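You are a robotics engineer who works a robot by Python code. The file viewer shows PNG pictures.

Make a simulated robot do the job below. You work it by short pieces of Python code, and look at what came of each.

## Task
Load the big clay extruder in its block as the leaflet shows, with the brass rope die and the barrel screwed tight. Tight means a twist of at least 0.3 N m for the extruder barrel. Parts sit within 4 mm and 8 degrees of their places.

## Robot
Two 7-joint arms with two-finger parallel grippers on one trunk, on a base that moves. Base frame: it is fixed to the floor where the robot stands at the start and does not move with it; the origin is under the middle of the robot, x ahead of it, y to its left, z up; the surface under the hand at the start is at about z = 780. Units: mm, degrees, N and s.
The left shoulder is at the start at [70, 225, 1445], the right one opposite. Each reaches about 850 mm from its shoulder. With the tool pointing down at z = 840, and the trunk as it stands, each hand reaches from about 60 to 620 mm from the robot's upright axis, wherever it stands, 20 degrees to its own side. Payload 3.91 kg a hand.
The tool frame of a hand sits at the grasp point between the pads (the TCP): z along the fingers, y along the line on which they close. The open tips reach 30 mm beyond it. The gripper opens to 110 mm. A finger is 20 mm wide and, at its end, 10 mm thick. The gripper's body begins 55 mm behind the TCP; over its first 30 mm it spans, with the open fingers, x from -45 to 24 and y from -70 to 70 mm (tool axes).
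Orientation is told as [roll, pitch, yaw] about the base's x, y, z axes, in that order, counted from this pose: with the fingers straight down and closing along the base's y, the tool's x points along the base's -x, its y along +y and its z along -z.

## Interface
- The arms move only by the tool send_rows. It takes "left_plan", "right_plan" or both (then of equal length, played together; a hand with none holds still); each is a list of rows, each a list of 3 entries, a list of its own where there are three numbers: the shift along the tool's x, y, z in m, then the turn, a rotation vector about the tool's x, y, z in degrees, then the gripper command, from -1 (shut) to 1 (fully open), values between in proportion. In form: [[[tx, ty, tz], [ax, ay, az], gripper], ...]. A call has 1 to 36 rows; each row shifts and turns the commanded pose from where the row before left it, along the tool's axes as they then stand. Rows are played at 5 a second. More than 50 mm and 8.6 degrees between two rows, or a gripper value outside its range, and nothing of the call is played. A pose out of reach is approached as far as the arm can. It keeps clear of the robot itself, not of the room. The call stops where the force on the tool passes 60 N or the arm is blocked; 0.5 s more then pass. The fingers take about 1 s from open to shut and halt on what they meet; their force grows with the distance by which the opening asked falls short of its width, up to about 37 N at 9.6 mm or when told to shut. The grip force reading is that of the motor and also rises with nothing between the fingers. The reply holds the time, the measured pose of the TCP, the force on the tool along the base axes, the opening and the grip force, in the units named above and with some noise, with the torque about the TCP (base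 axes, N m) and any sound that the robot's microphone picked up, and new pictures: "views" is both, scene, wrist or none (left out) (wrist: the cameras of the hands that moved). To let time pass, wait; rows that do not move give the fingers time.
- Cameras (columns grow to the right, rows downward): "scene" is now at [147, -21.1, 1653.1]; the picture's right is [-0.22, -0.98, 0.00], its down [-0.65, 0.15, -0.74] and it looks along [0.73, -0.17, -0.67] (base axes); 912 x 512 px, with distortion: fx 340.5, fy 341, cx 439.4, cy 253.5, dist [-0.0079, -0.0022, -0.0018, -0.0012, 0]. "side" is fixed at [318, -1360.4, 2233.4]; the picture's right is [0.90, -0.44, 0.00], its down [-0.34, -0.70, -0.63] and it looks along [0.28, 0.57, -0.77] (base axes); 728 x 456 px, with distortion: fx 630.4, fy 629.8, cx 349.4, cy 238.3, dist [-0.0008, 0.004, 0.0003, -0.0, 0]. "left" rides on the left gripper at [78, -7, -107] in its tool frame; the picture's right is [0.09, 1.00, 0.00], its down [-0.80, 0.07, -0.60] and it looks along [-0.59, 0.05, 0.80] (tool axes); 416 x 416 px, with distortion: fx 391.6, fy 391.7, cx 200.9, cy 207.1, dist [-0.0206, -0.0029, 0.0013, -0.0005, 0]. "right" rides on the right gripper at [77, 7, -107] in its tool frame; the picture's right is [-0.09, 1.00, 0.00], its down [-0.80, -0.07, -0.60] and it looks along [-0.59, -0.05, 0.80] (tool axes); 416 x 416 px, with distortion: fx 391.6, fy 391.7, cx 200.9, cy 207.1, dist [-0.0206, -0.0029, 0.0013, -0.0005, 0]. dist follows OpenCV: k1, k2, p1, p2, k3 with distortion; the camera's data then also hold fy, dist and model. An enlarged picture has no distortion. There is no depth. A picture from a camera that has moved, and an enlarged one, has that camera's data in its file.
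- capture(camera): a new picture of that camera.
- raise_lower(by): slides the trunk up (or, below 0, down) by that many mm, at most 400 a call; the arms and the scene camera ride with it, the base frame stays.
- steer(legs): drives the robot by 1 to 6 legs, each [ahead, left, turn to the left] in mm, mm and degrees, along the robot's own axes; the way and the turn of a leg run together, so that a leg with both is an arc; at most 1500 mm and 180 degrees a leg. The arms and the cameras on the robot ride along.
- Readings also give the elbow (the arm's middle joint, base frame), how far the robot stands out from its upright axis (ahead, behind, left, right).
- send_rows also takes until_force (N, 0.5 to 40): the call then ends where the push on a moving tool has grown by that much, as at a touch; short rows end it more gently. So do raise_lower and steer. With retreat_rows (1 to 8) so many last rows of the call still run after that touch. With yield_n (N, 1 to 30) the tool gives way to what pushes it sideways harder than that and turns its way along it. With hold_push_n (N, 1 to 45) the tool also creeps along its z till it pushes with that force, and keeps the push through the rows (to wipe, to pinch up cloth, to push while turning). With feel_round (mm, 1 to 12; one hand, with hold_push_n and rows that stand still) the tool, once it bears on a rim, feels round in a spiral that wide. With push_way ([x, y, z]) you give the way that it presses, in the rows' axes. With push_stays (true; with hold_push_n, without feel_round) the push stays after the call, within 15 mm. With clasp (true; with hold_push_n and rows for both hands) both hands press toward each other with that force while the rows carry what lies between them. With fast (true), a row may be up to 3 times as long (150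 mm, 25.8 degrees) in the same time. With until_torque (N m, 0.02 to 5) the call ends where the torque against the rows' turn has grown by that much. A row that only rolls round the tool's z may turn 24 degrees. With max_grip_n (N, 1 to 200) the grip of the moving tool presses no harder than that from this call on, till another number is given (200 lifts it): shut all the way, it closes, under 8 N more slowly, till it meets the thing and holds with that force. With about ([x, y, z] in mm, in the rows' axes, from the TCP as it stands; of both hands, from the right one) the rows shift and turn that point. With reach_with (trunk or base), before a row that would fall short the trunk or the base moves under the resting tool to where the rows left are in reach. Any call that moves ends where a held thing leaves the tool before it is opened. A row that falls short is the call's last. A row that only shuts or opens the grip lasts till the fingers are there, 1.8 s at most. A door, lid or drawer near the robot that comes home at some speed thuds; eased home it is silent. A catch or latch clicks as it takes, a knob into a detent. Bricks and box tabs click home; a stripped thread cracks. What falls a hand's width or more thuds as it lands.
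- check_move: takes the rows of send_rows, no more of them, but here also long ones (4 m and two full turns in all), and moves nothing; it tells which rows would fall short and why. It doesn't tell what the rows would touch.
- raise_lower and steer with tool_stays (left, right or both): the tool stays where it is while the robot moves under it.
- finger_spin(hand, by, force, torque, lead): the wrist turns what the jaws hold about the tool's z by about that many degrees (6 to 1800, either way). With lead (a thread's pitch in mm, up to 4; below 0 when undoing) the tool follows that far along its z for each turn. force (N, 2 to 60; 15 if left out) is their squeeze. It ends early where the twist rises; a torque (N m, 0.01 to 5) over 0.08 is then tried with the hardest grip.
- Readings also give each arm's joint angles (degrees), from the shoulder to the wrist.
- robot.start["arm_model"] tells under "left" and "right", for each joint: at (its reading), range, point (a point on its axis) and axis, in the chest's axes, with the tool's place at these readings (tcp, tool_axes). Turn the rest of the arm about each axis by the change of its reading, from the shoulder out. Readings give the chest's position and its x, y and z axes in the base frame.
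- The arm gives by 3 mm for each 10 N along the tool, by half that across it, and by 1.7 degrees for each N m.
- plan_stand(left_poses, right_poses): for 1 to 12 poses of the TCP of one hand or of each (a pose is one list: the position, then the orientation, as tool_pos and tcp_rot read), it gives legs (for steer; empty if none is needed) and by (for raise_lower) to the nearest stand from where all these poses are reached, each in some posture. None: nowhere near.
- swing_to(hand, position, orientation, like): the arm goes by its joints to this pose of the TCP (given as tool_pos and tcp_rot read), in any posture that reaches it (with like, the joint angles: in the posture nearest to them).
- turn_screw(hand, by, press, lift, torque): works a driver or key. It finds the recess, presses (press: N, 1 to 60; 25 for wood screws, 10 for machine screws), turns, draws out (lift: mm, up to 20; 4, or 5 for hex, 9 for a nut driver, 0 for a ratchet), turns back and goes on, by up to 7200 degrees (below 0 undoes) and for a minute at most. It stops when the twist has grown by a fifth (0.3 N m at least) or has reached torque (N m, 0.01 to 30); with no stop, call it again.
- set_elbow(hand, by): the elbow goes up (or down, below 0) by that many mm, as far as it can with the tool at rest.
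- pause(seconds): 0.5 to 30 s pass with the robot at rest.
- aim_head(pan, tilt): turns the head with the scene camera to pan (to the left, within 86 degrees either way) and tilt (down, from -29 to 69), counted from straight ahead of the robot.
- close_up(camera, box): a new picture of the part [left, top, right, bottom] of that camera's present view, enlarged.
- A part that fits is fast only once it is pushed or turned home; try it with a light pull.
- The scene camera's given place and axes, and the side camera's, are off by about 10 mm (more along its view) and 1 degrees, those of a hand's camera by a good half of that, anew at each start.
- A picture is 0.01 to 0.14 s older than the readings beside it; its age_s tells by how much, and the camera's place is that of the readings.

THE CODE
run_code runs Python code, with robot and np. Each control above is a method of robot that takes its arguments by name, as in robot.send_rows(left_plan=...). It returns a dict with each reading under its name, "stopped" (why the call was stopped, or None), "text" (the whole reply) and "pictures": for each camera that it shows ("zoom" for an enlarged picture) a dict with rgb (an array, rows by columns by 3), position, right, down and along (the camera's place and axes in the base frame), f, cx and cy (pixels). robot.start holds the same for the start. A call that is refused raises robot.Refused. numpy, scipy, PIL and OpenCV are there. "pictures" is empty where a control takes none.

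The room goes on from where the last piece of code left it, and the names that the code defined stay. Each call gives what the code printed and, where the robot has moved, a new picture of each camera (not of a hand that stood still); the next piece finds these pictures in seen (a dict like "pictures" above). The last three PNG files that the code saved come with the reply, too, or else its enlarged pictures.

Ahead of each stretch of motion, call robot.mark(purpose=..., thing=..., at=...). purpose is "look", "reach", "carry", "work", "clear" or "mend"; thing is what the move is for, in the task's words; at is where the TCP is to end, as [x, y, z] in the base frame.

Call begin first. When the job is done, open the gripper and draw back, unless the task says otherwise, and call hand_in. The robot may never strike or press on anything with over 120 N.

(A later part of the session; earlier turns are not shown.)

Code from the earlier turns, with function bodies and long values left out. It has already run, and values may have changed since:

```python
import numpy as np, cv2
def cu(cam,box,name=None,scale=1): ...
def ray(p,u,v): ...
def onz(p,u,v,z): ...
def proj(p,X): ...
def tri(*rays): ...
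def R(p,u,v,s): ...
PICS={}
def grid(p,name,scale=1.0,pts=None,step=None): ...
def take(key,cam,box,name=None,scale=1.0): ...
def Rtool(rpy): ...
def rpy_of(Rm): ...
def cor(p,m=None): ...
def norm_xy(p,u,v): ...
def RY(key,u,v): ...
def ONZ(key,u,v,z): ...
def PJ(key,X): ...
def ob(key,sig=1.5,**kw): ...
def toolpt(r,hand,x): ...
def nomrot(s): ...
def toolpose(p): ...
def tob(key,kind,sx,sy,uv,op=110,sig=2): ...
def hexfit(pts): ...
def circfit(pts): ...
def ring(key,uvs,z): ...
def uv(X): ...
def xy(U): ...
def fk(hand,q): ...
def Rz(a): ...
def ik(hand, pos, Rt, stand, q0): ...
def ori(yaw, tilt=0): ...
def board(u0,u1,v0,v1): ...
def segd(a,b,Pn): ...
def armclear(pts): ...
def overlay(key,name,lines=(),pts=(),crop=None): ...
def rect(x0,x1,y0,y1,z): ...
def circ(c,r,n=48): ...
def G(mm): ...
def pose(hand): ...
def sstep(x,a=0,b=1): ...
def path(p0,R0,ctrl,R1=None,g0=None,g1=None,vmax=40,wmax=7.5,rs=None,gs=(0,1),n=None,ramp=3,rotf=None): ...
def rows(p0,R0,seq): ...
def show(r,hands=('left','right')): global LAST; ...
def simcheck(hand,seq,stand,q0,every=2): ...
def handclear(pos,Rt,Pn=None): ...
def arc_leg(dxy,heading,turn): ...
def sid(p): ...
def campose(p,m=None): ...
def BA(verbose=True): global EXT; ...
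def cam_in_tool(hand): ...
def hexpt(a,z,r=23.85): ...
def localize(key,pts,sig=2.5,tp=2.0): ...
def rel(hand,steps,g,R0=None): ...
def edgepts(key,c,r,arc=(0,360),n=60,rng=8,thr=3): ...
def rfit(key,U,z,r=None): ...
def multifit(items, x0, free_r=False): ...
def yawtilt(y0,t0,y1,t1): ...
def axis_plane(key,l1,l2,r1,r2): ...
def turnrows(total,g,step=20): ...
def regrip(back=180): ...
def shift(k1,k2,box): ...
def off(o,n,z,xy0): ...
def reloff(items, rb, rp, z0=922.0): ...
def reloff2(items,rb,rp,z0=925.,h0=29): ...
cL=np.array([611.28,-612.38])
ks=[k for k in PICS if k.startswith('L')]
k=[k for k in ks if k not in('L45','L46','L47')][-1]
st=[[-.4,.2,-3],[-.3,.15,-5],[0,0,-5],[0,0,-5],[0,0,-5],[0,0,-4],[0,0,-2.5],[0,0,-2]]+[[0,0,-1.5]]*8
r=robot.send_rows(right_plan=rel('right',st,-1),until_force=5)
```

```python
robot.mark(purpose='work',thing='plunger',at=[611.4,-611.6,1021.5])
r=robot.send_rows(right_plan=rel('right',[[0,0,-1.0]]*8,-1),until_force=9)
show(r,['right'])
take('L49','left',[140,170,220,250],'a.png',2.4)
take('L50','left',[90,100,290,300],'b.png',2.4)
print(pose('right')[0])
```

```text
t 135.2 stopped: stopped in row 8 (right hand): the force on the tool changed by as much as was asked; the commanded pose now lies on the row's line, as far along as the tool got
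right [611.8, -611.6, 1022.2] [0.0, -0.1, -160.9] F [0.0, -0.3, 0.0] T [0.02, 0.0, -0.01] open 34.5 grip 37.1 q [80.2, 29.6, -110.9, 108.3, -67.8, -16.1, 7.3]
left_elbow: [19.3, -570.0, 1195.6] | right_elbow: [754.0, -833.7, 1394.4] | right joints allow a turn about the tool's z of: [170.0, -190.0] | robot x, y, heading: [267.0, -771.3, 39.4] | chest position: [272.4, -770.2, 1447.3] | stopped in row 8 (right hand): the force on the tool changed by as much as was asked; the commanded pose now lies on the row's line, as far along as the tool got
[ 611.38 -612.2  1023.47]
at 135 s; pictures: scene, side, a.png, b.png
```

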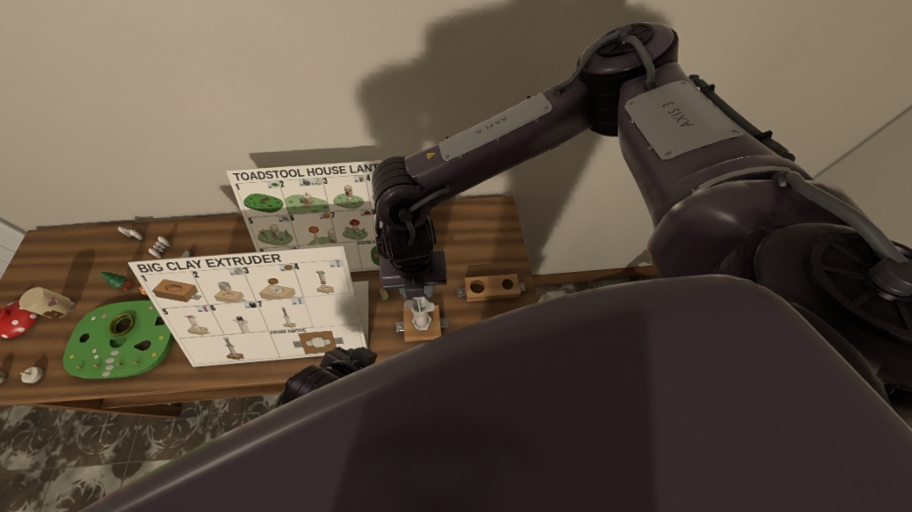

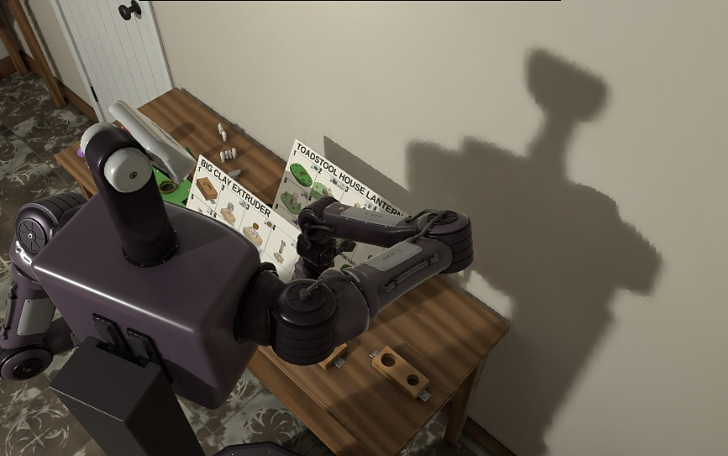

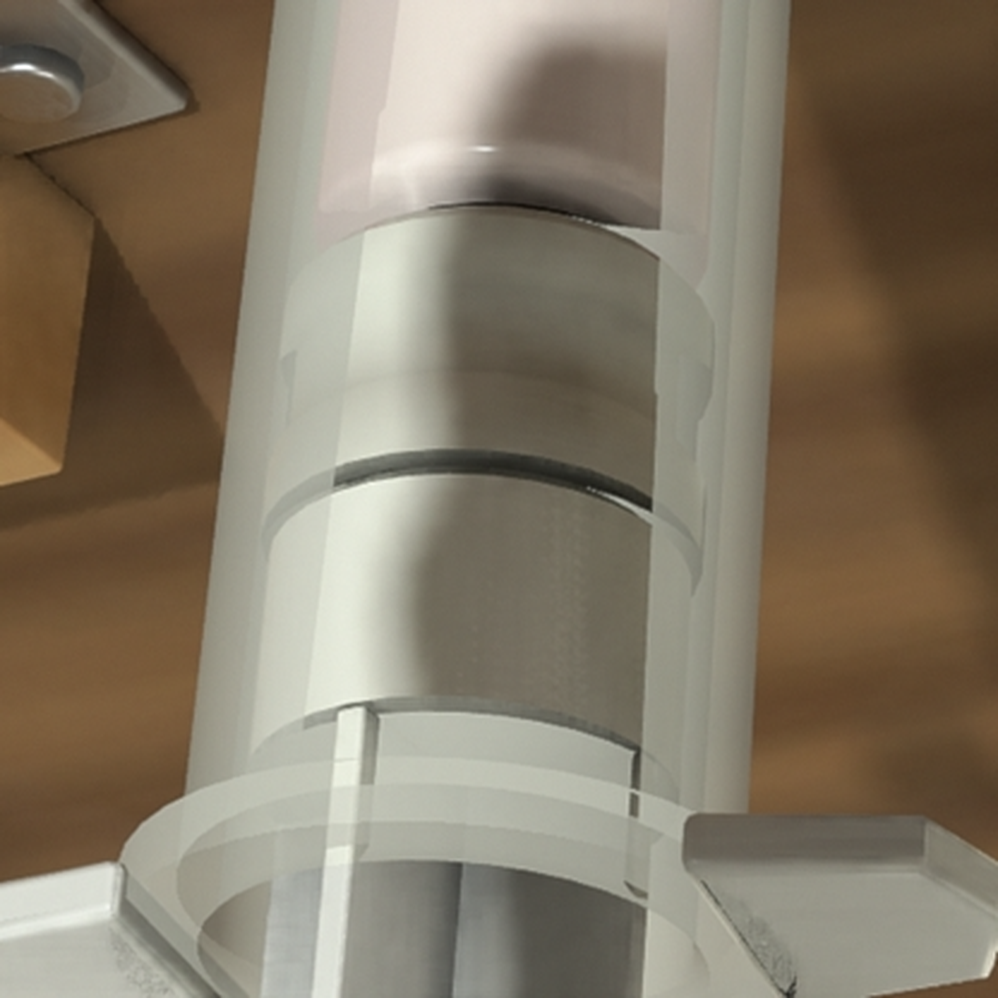

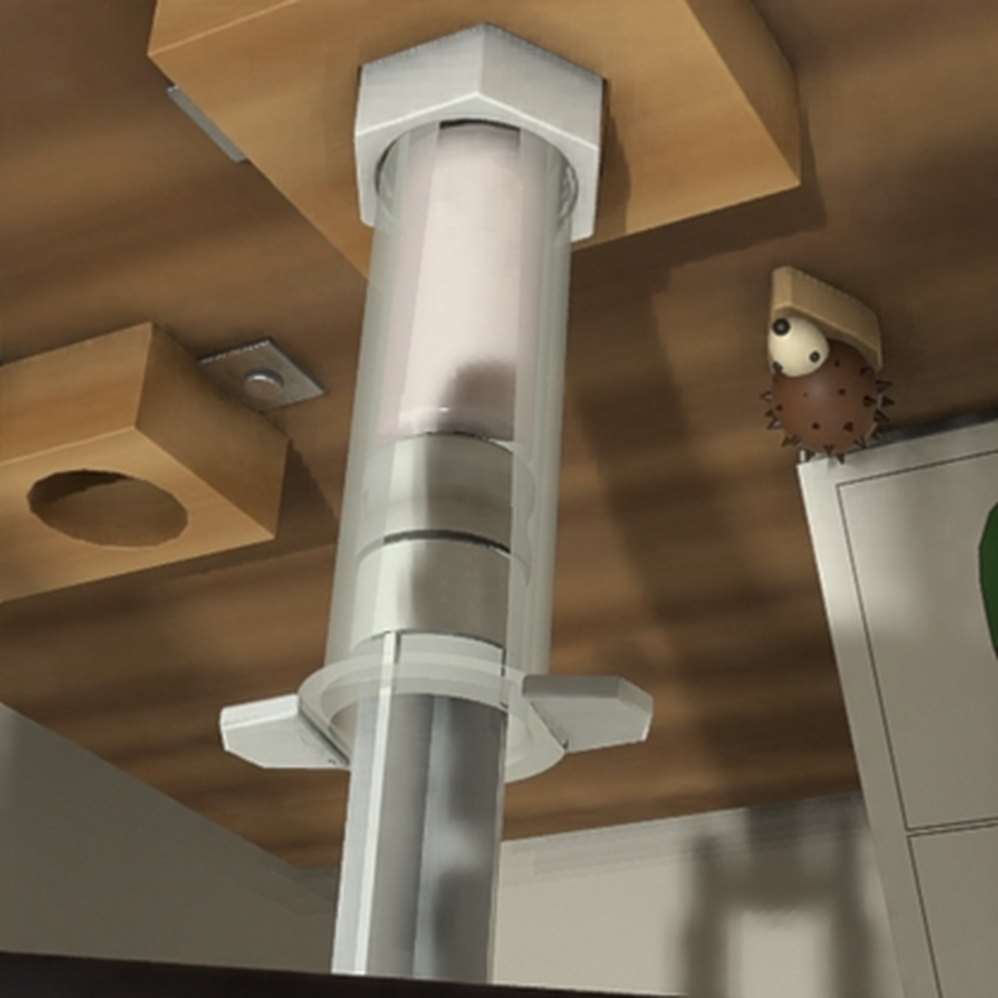

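```python
robot.mark(purpose='work',thing='plunger (light pull check)',at=[611.6,-611.8,1027.5])
r=robot.send_rows(right_plan=rel('right',[[0,0,1.5],[0,0,2],[0,0,1.5]],-1),until_force=6)
show(r,['right'])
take('L51','left',[140,170,220,250],'a.png',2.4)
```

```text
t 137.0 stopped: None
right [610.9, -612.4, 1026.0] [0.0, 0.0, -160.9] F [0.9, 0.4, 0.5] T [0.06, -0.01, 0.02] open 34.5 grip 36.9 q [80.5, 29.8, -110.6, 108.9, -68.4, -16.1, 7.8]
left_elbow: [19.3, -570.0, 1195.6] | right_elbow: [751.6, -837.8, 1398.1] | right joints allow a turn about the tool's z of: [170.0, -190.0] | robot x, y, heading: [267.0, -771.3, 39.4] | chest position: [272.2, -770.3, 1447.4]
at 137 s; pictures: scene, right, side, a.png
```

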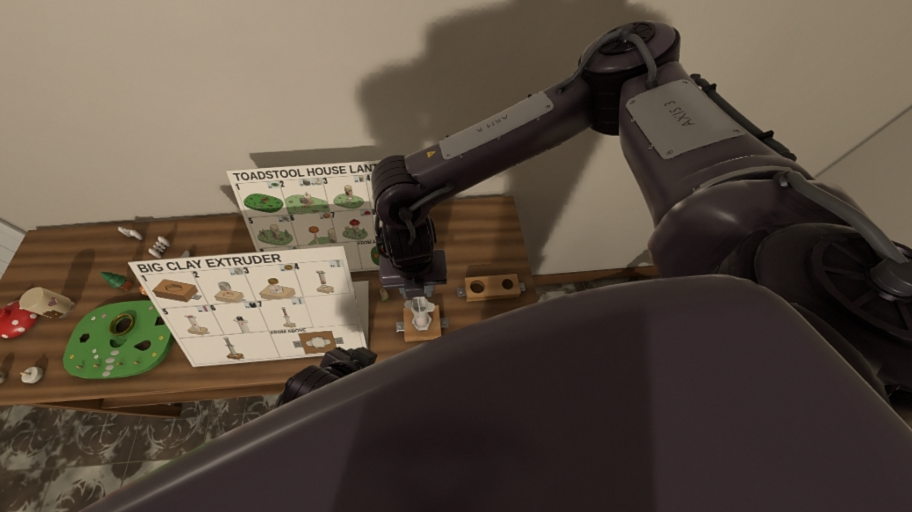

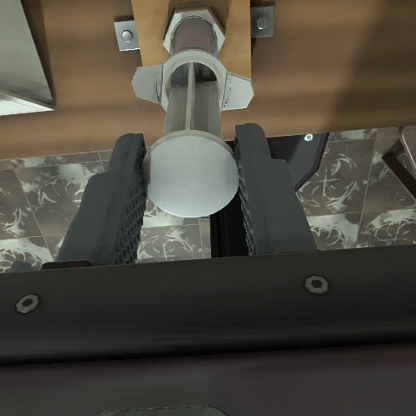

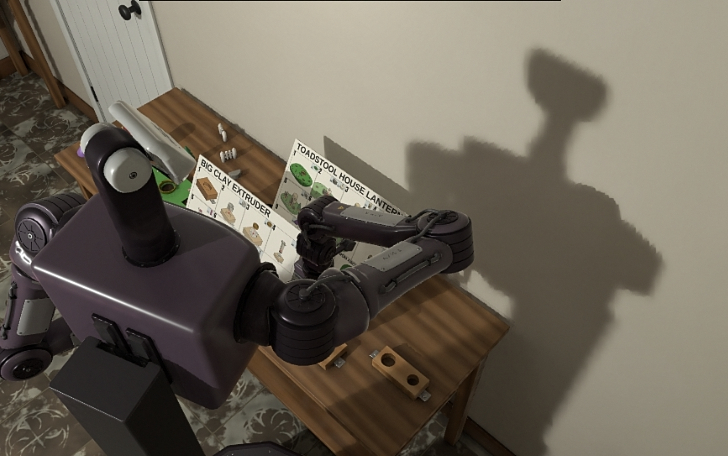

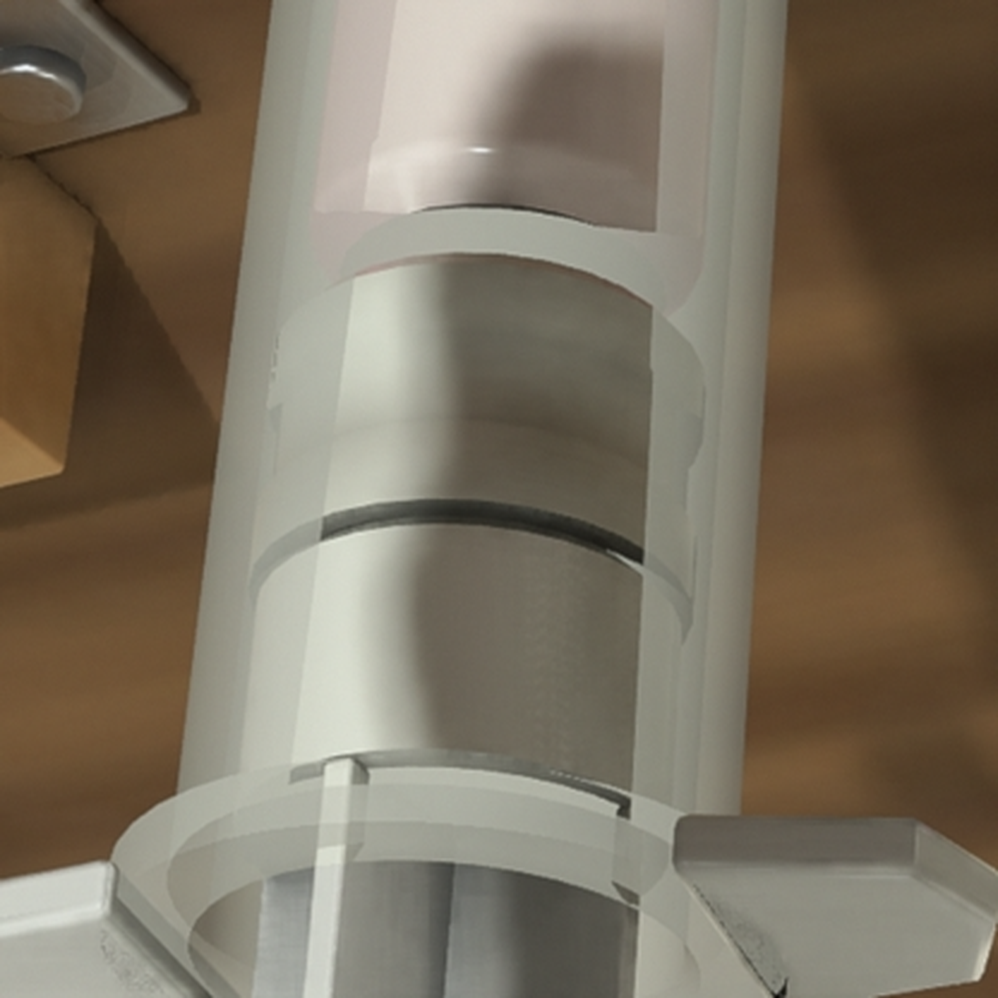

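```python
d=np.array(PICS['L51']['right'],float); d[2]=0; d/=np.linalg.norm(d); print(d)
robot.mark(purpose='work',thing='plunger',at=[611.6,-611.4,1022.])
st=[[.45*d[0],.45*d[1],-1.5]]*2+[[0,0,-1.0]]*5
r=robot.send_rows(right_plan=rel('right',st,-1),until_force=4)
show(r,['right'])
take('L52','left',[140,170,220,250],'a.png',2.4)
```

```text
[0.15 0.99 0.  ]
t 138.7 stopped: stopped in row 6 (right hand): the force on the tool changed by as much as was asked; the commanded pose now lies on the row's line, as far along as the tool got
right [611.2, -612.0, 1023.1] [0.1, -0.1, -160.9] F [-0.3, -0.6, -0.6] T [-0.02, 0.0, 0.0] open 34.5 grip 37.7 q [80.1, 29.5, -110.7, 108.2, -68.1, -16.1, 7.3]
left_elbow: [19.3, -570.0, 1195.6] | right_elbow: [756.6, -836.4, 1393.4] | right joints allow a turn about the tool's z of: [170.0, -190.0] | robot x, y, heading: [267.0, -771.3, 39.4] | chest position: [272.2, -770.2, 1447.4] | stopped in row 6 (right hand): the force on the tool changed by as much as was asked; the commanded pose now lies on the row's line, as far along as the tool got
at 139 s; pictures: scene, right, side, a.png
```

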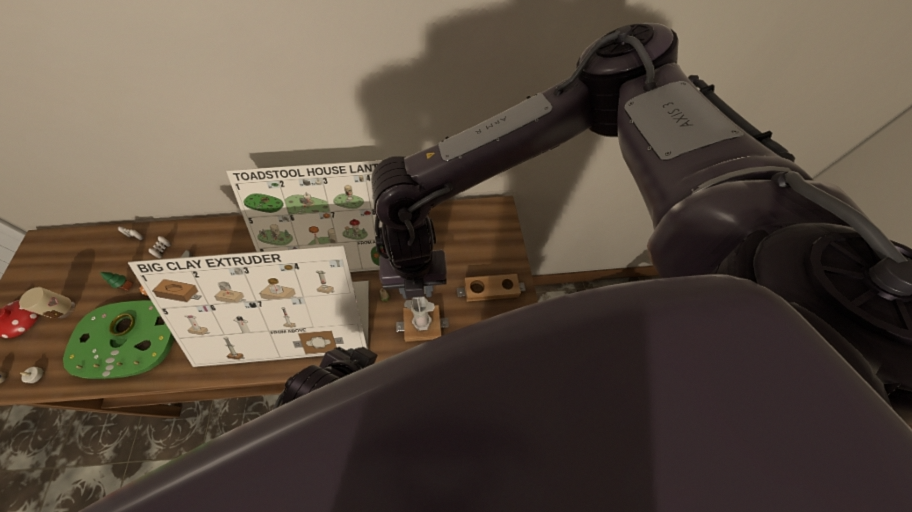

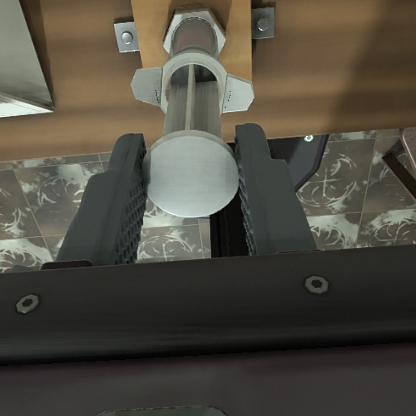

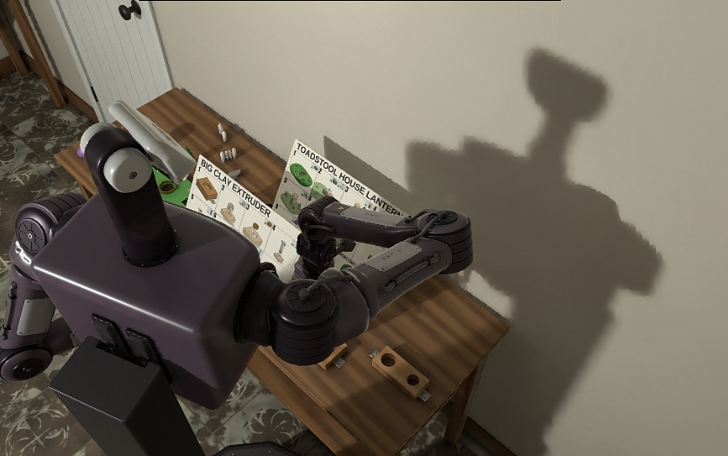

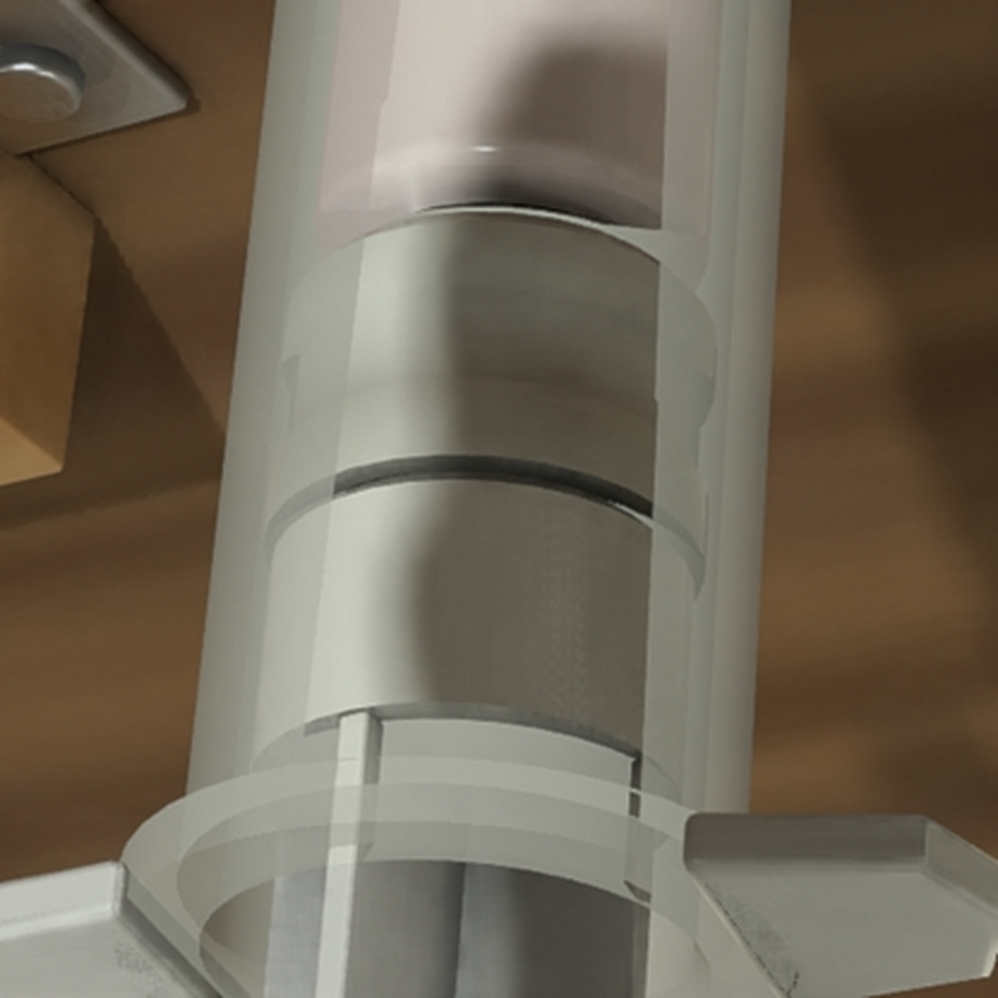

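```python
pr,Rr=pose('right')
pe=pr+np.array([30,-85,95.])
robot.mark(purpose='clear',thing='plunger',at=pe.tolist())
s=[(pr,Rr,G(70))]+path(pr,Rr,[pr+[0,0,40],pr+[0,0,85],pe],Rr,G(70),G(80),vmax=28,ramp=3)
for q,Rq,g in s: print(np.round(q-pr),handclear(q,Rq))
print(robot.check_move(right_plan=rows(pr,Rr,s))['text'])
r=robot.send_rows(right_plan=rows(pr,Rr,s))
show(r)
take('L53','left',[80,90,300,310],'a.png',2.4)
take('S54','scene',[380,265,470,350],'b.png',1.6)
take('L54','left',[140,170,220,250],'c.png',2.4)
```

```text
[0. 0. 0.] [84, 103, 114, 127]
[ 0. -0.  8.] [87, 106, 117, 131]
[ 0. -1. 24.] [92, 114, 126, 141]
[ 2. -5. 47.] [104, 131, 144, 160]
[  7. -19.  70.] [122, 154, 170, 187]
[ 15. -42.  84.] [145, 178, 196, 214]
[ 22. -63.  91.] [165, 198, 216, 235]
[ 27. -78.  94.] [179, 210, 229, 249]
[ 30. -85.  95.] [186, 217, 236, 256]
every row is in reach
t 141.8 stopped: None
left [456.0, -571.7, 979.2] [0.0, -24.7, -13.3] F [-0.7, 0.2, -0.9] T [-0.02, 0.01, -0.01] open 80.0 grip 0.1 q [-31.3, 18.9, -27.5, 122.7, -18.0, -61.9, -1.8]
right [641.3, -697.4, 1119.2] [0.1, 0.1, -160.7] F [0.9, -0.2, -0.8] T [-0.01, 0.02, -0.04] open 83.2 grip 0.0 q [96.8, 50.6, -112.3, 130.4, -74.1, -7.9, 7.9]
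left_elbow: [19.3, -570.0, 1195.6] | right_elbow: [760.8, -943.3, 1465.1] | right joints allow a turn about the tool's z of: [160.0, -180.0] | robot x, y, heading: [267.0, -771.3, 39.4] | chest position: [272.6, -770.8, 1447.6]
at 142 s; pictures: scene, right, side, a.png, b.png, c.png
```

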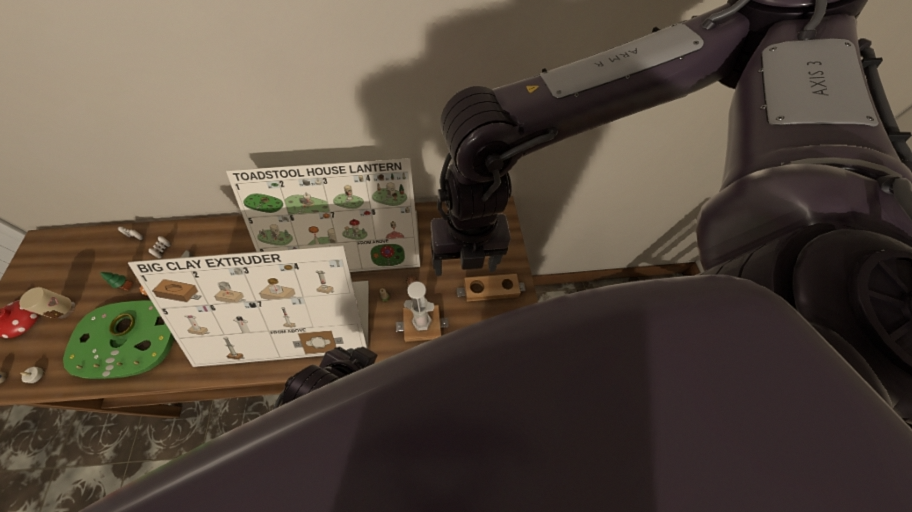

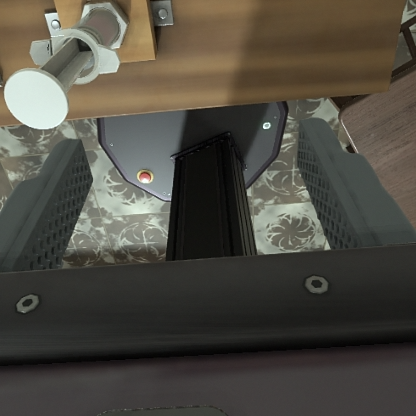

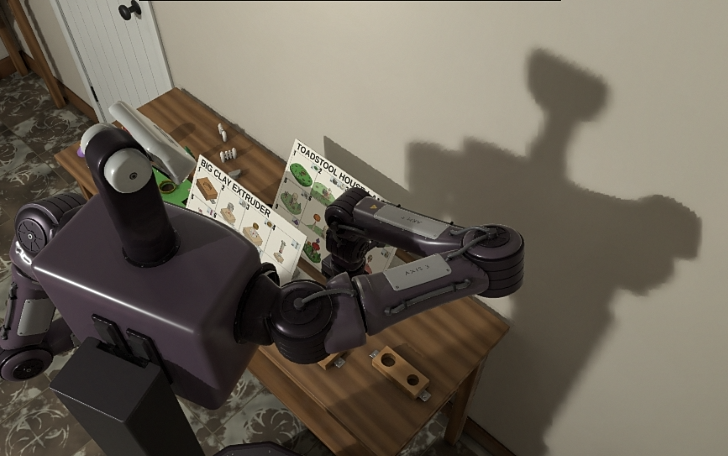

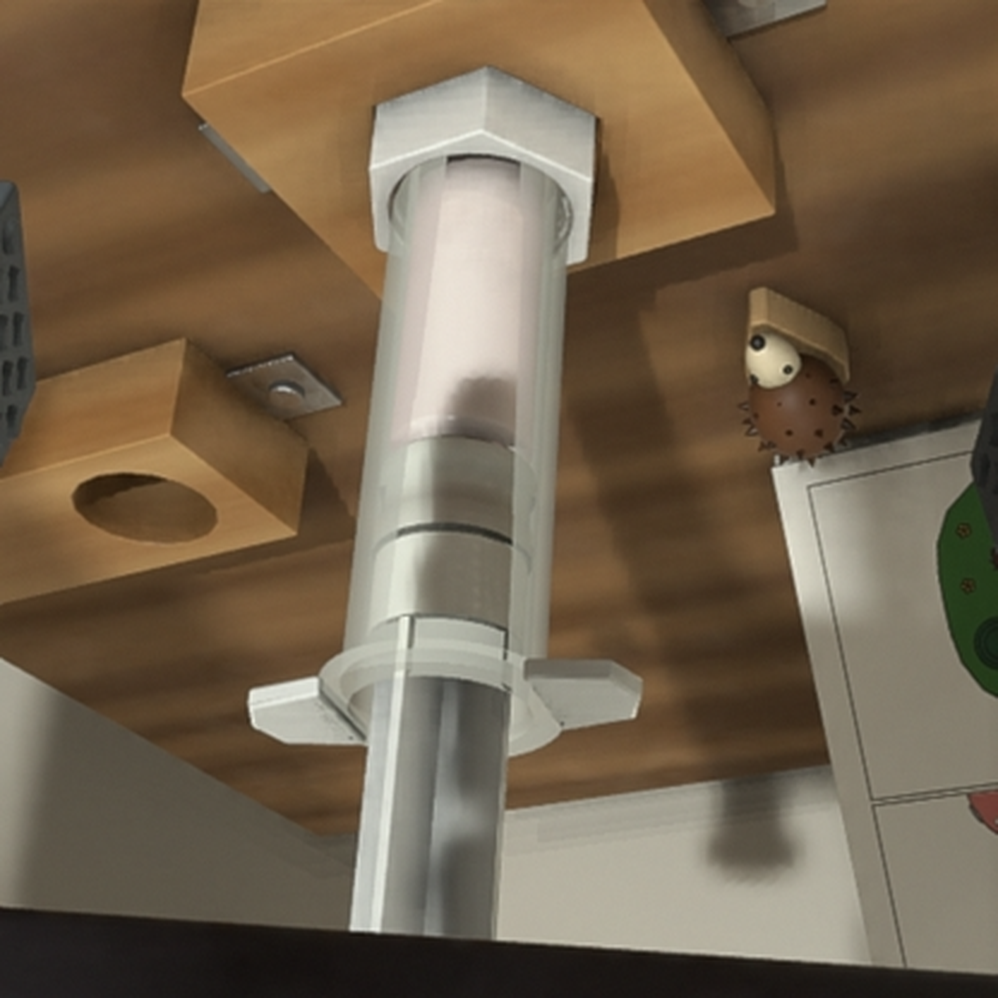

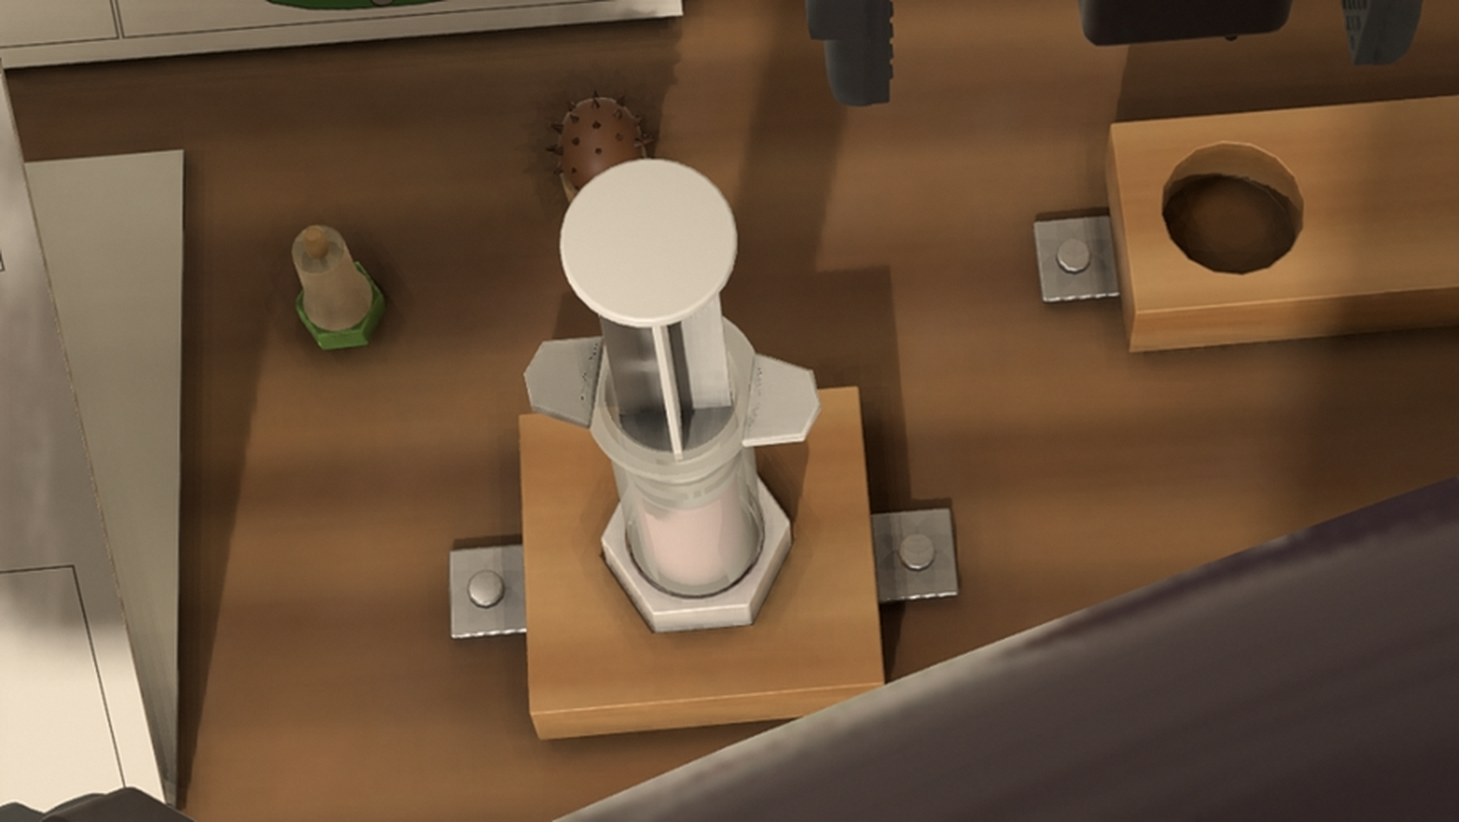

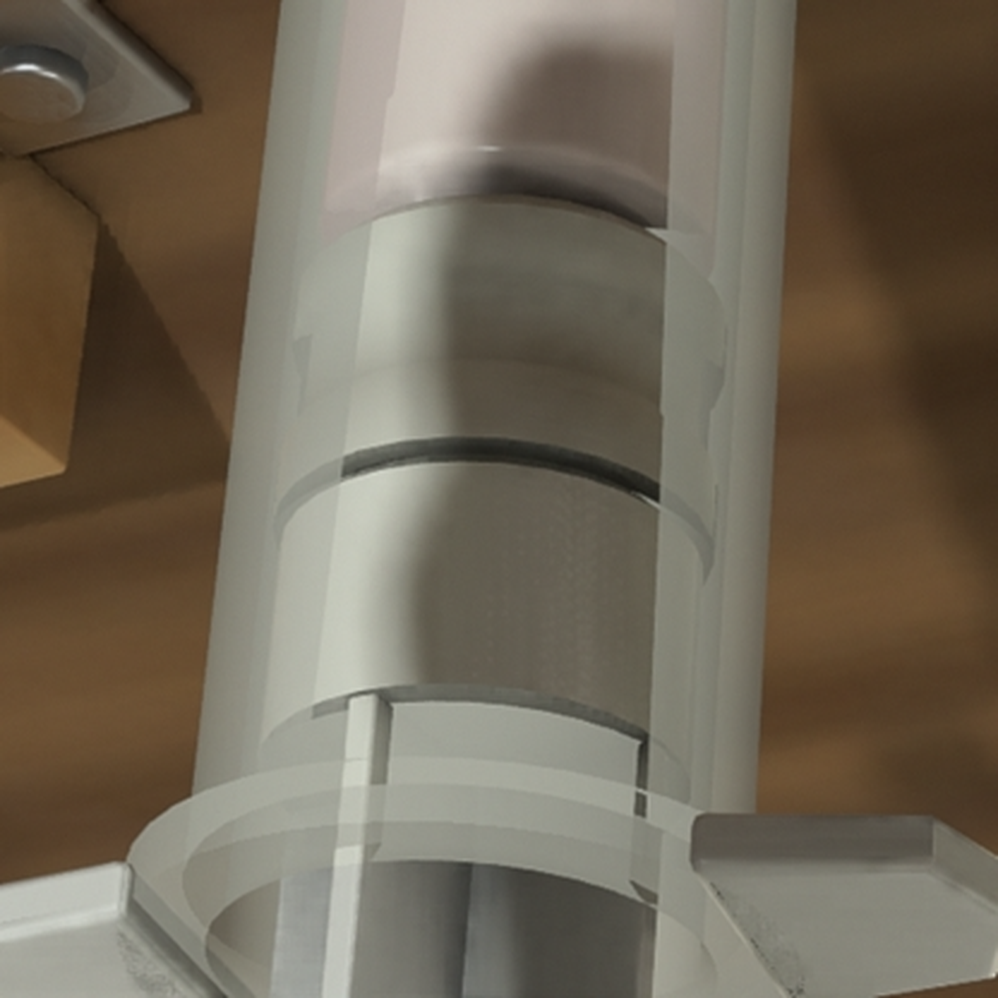

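```python
take('R55','right',[0,0,150,150],'a.png',2.4)
U=edgepts('R55',np.r_[611.5,-612,1012],18,rng=30)
print([(z,rfit('R55',U,z)) for z in (1011,1012,1013)])
U2=edgepts('S54',np.r_[np.array(ONZ('S54',649,242,1012))],18,rng=10); print('scene top',rfit('S54',U2,1012))
print('scene flange',rfit('S54',np.array([(592,428),(610,457),(640,473),(680,477),(715,468),(740,447),(728,320),(752,350)]),925))
take('S55','scene',[0,150,280,400],'b.png',1.5)
take('S56','scene',[270,150,550,400],'c.png',1.5)
```

```text
[(1011, (array([ 610.32, -612.5 ]), np.float64(35.57006064277587), 0.08474829847840226, 54)), (1012, (array([ 610.8 , -612.82]), np.float64(35.40531459351784), 0.08450686210282043, 54)), (1013, (array([ 611.28, -613.15]), np.float64(35.24057059629859), 0.08426639182887463, 54))]
scene top (array([ 610.68, -611.95]), np.float64(36.23264666173721), 0.1454407636654853, 60)
scene flange (array([ 610.59, -612.11]), np.float64(40.77810592394127), 0.12309433718294116, 8)
at 142 s; pictures: a.png, b.png, c.png
```

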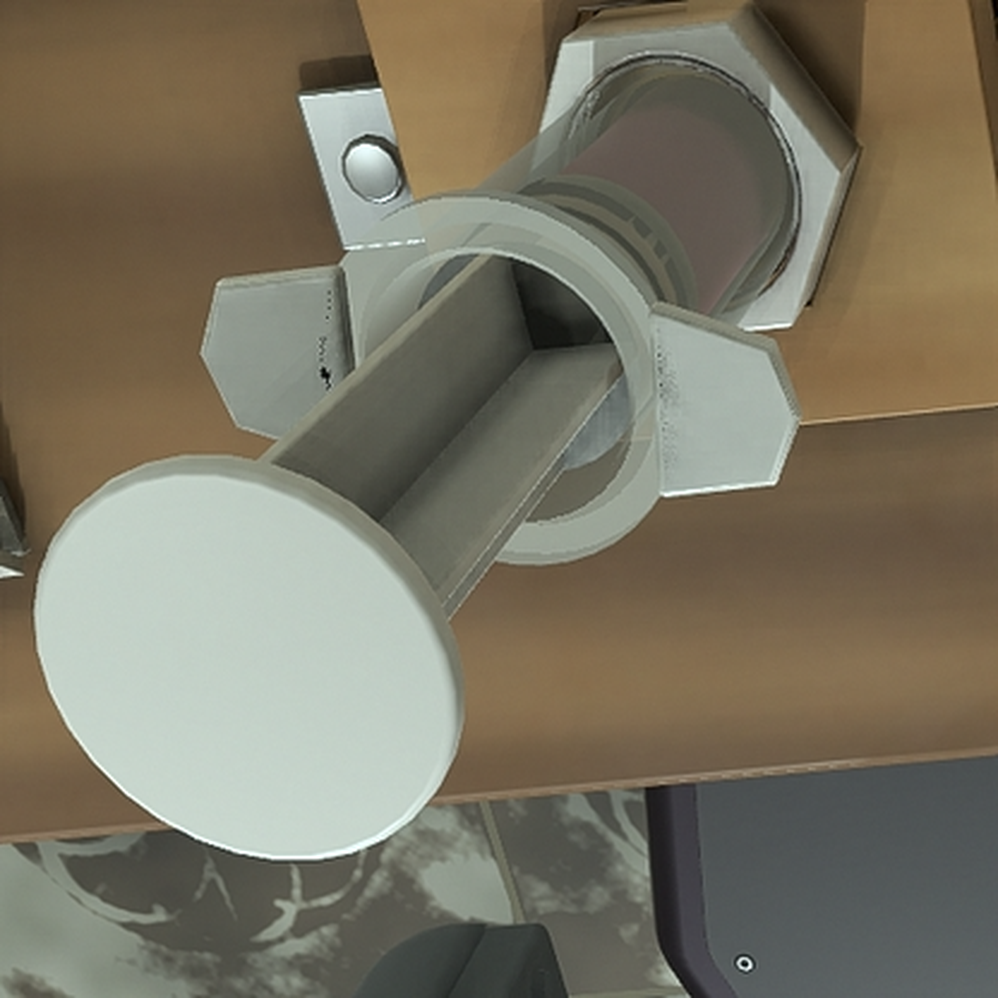

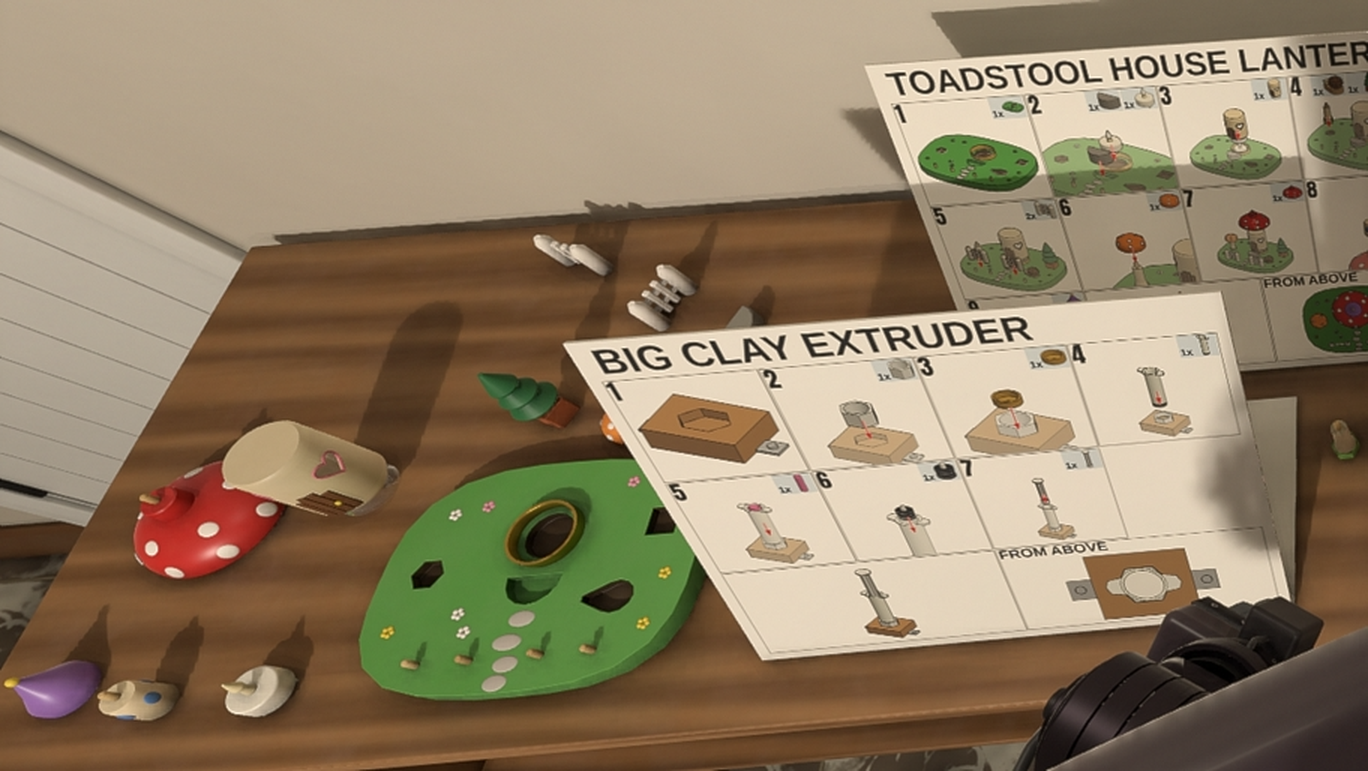

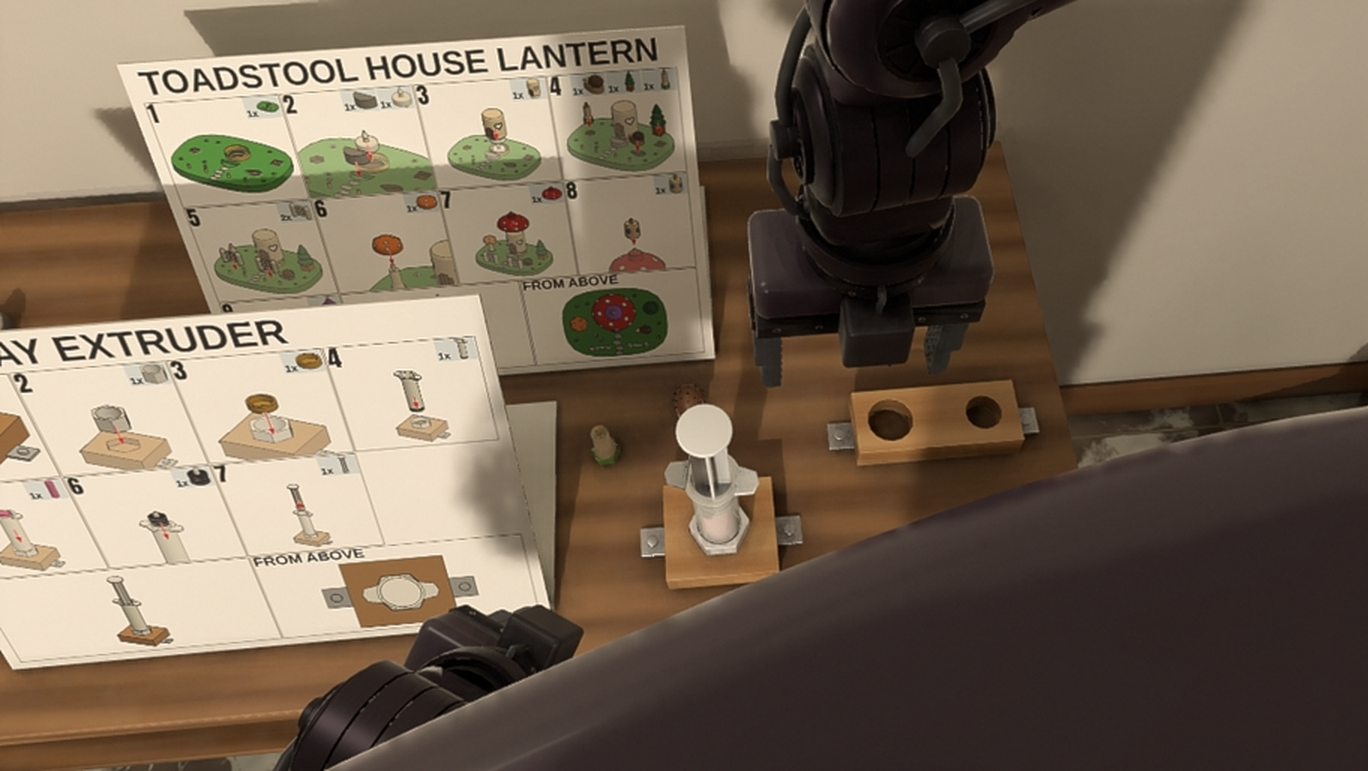

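Request:
hand_in()

```text
Handed in.
```

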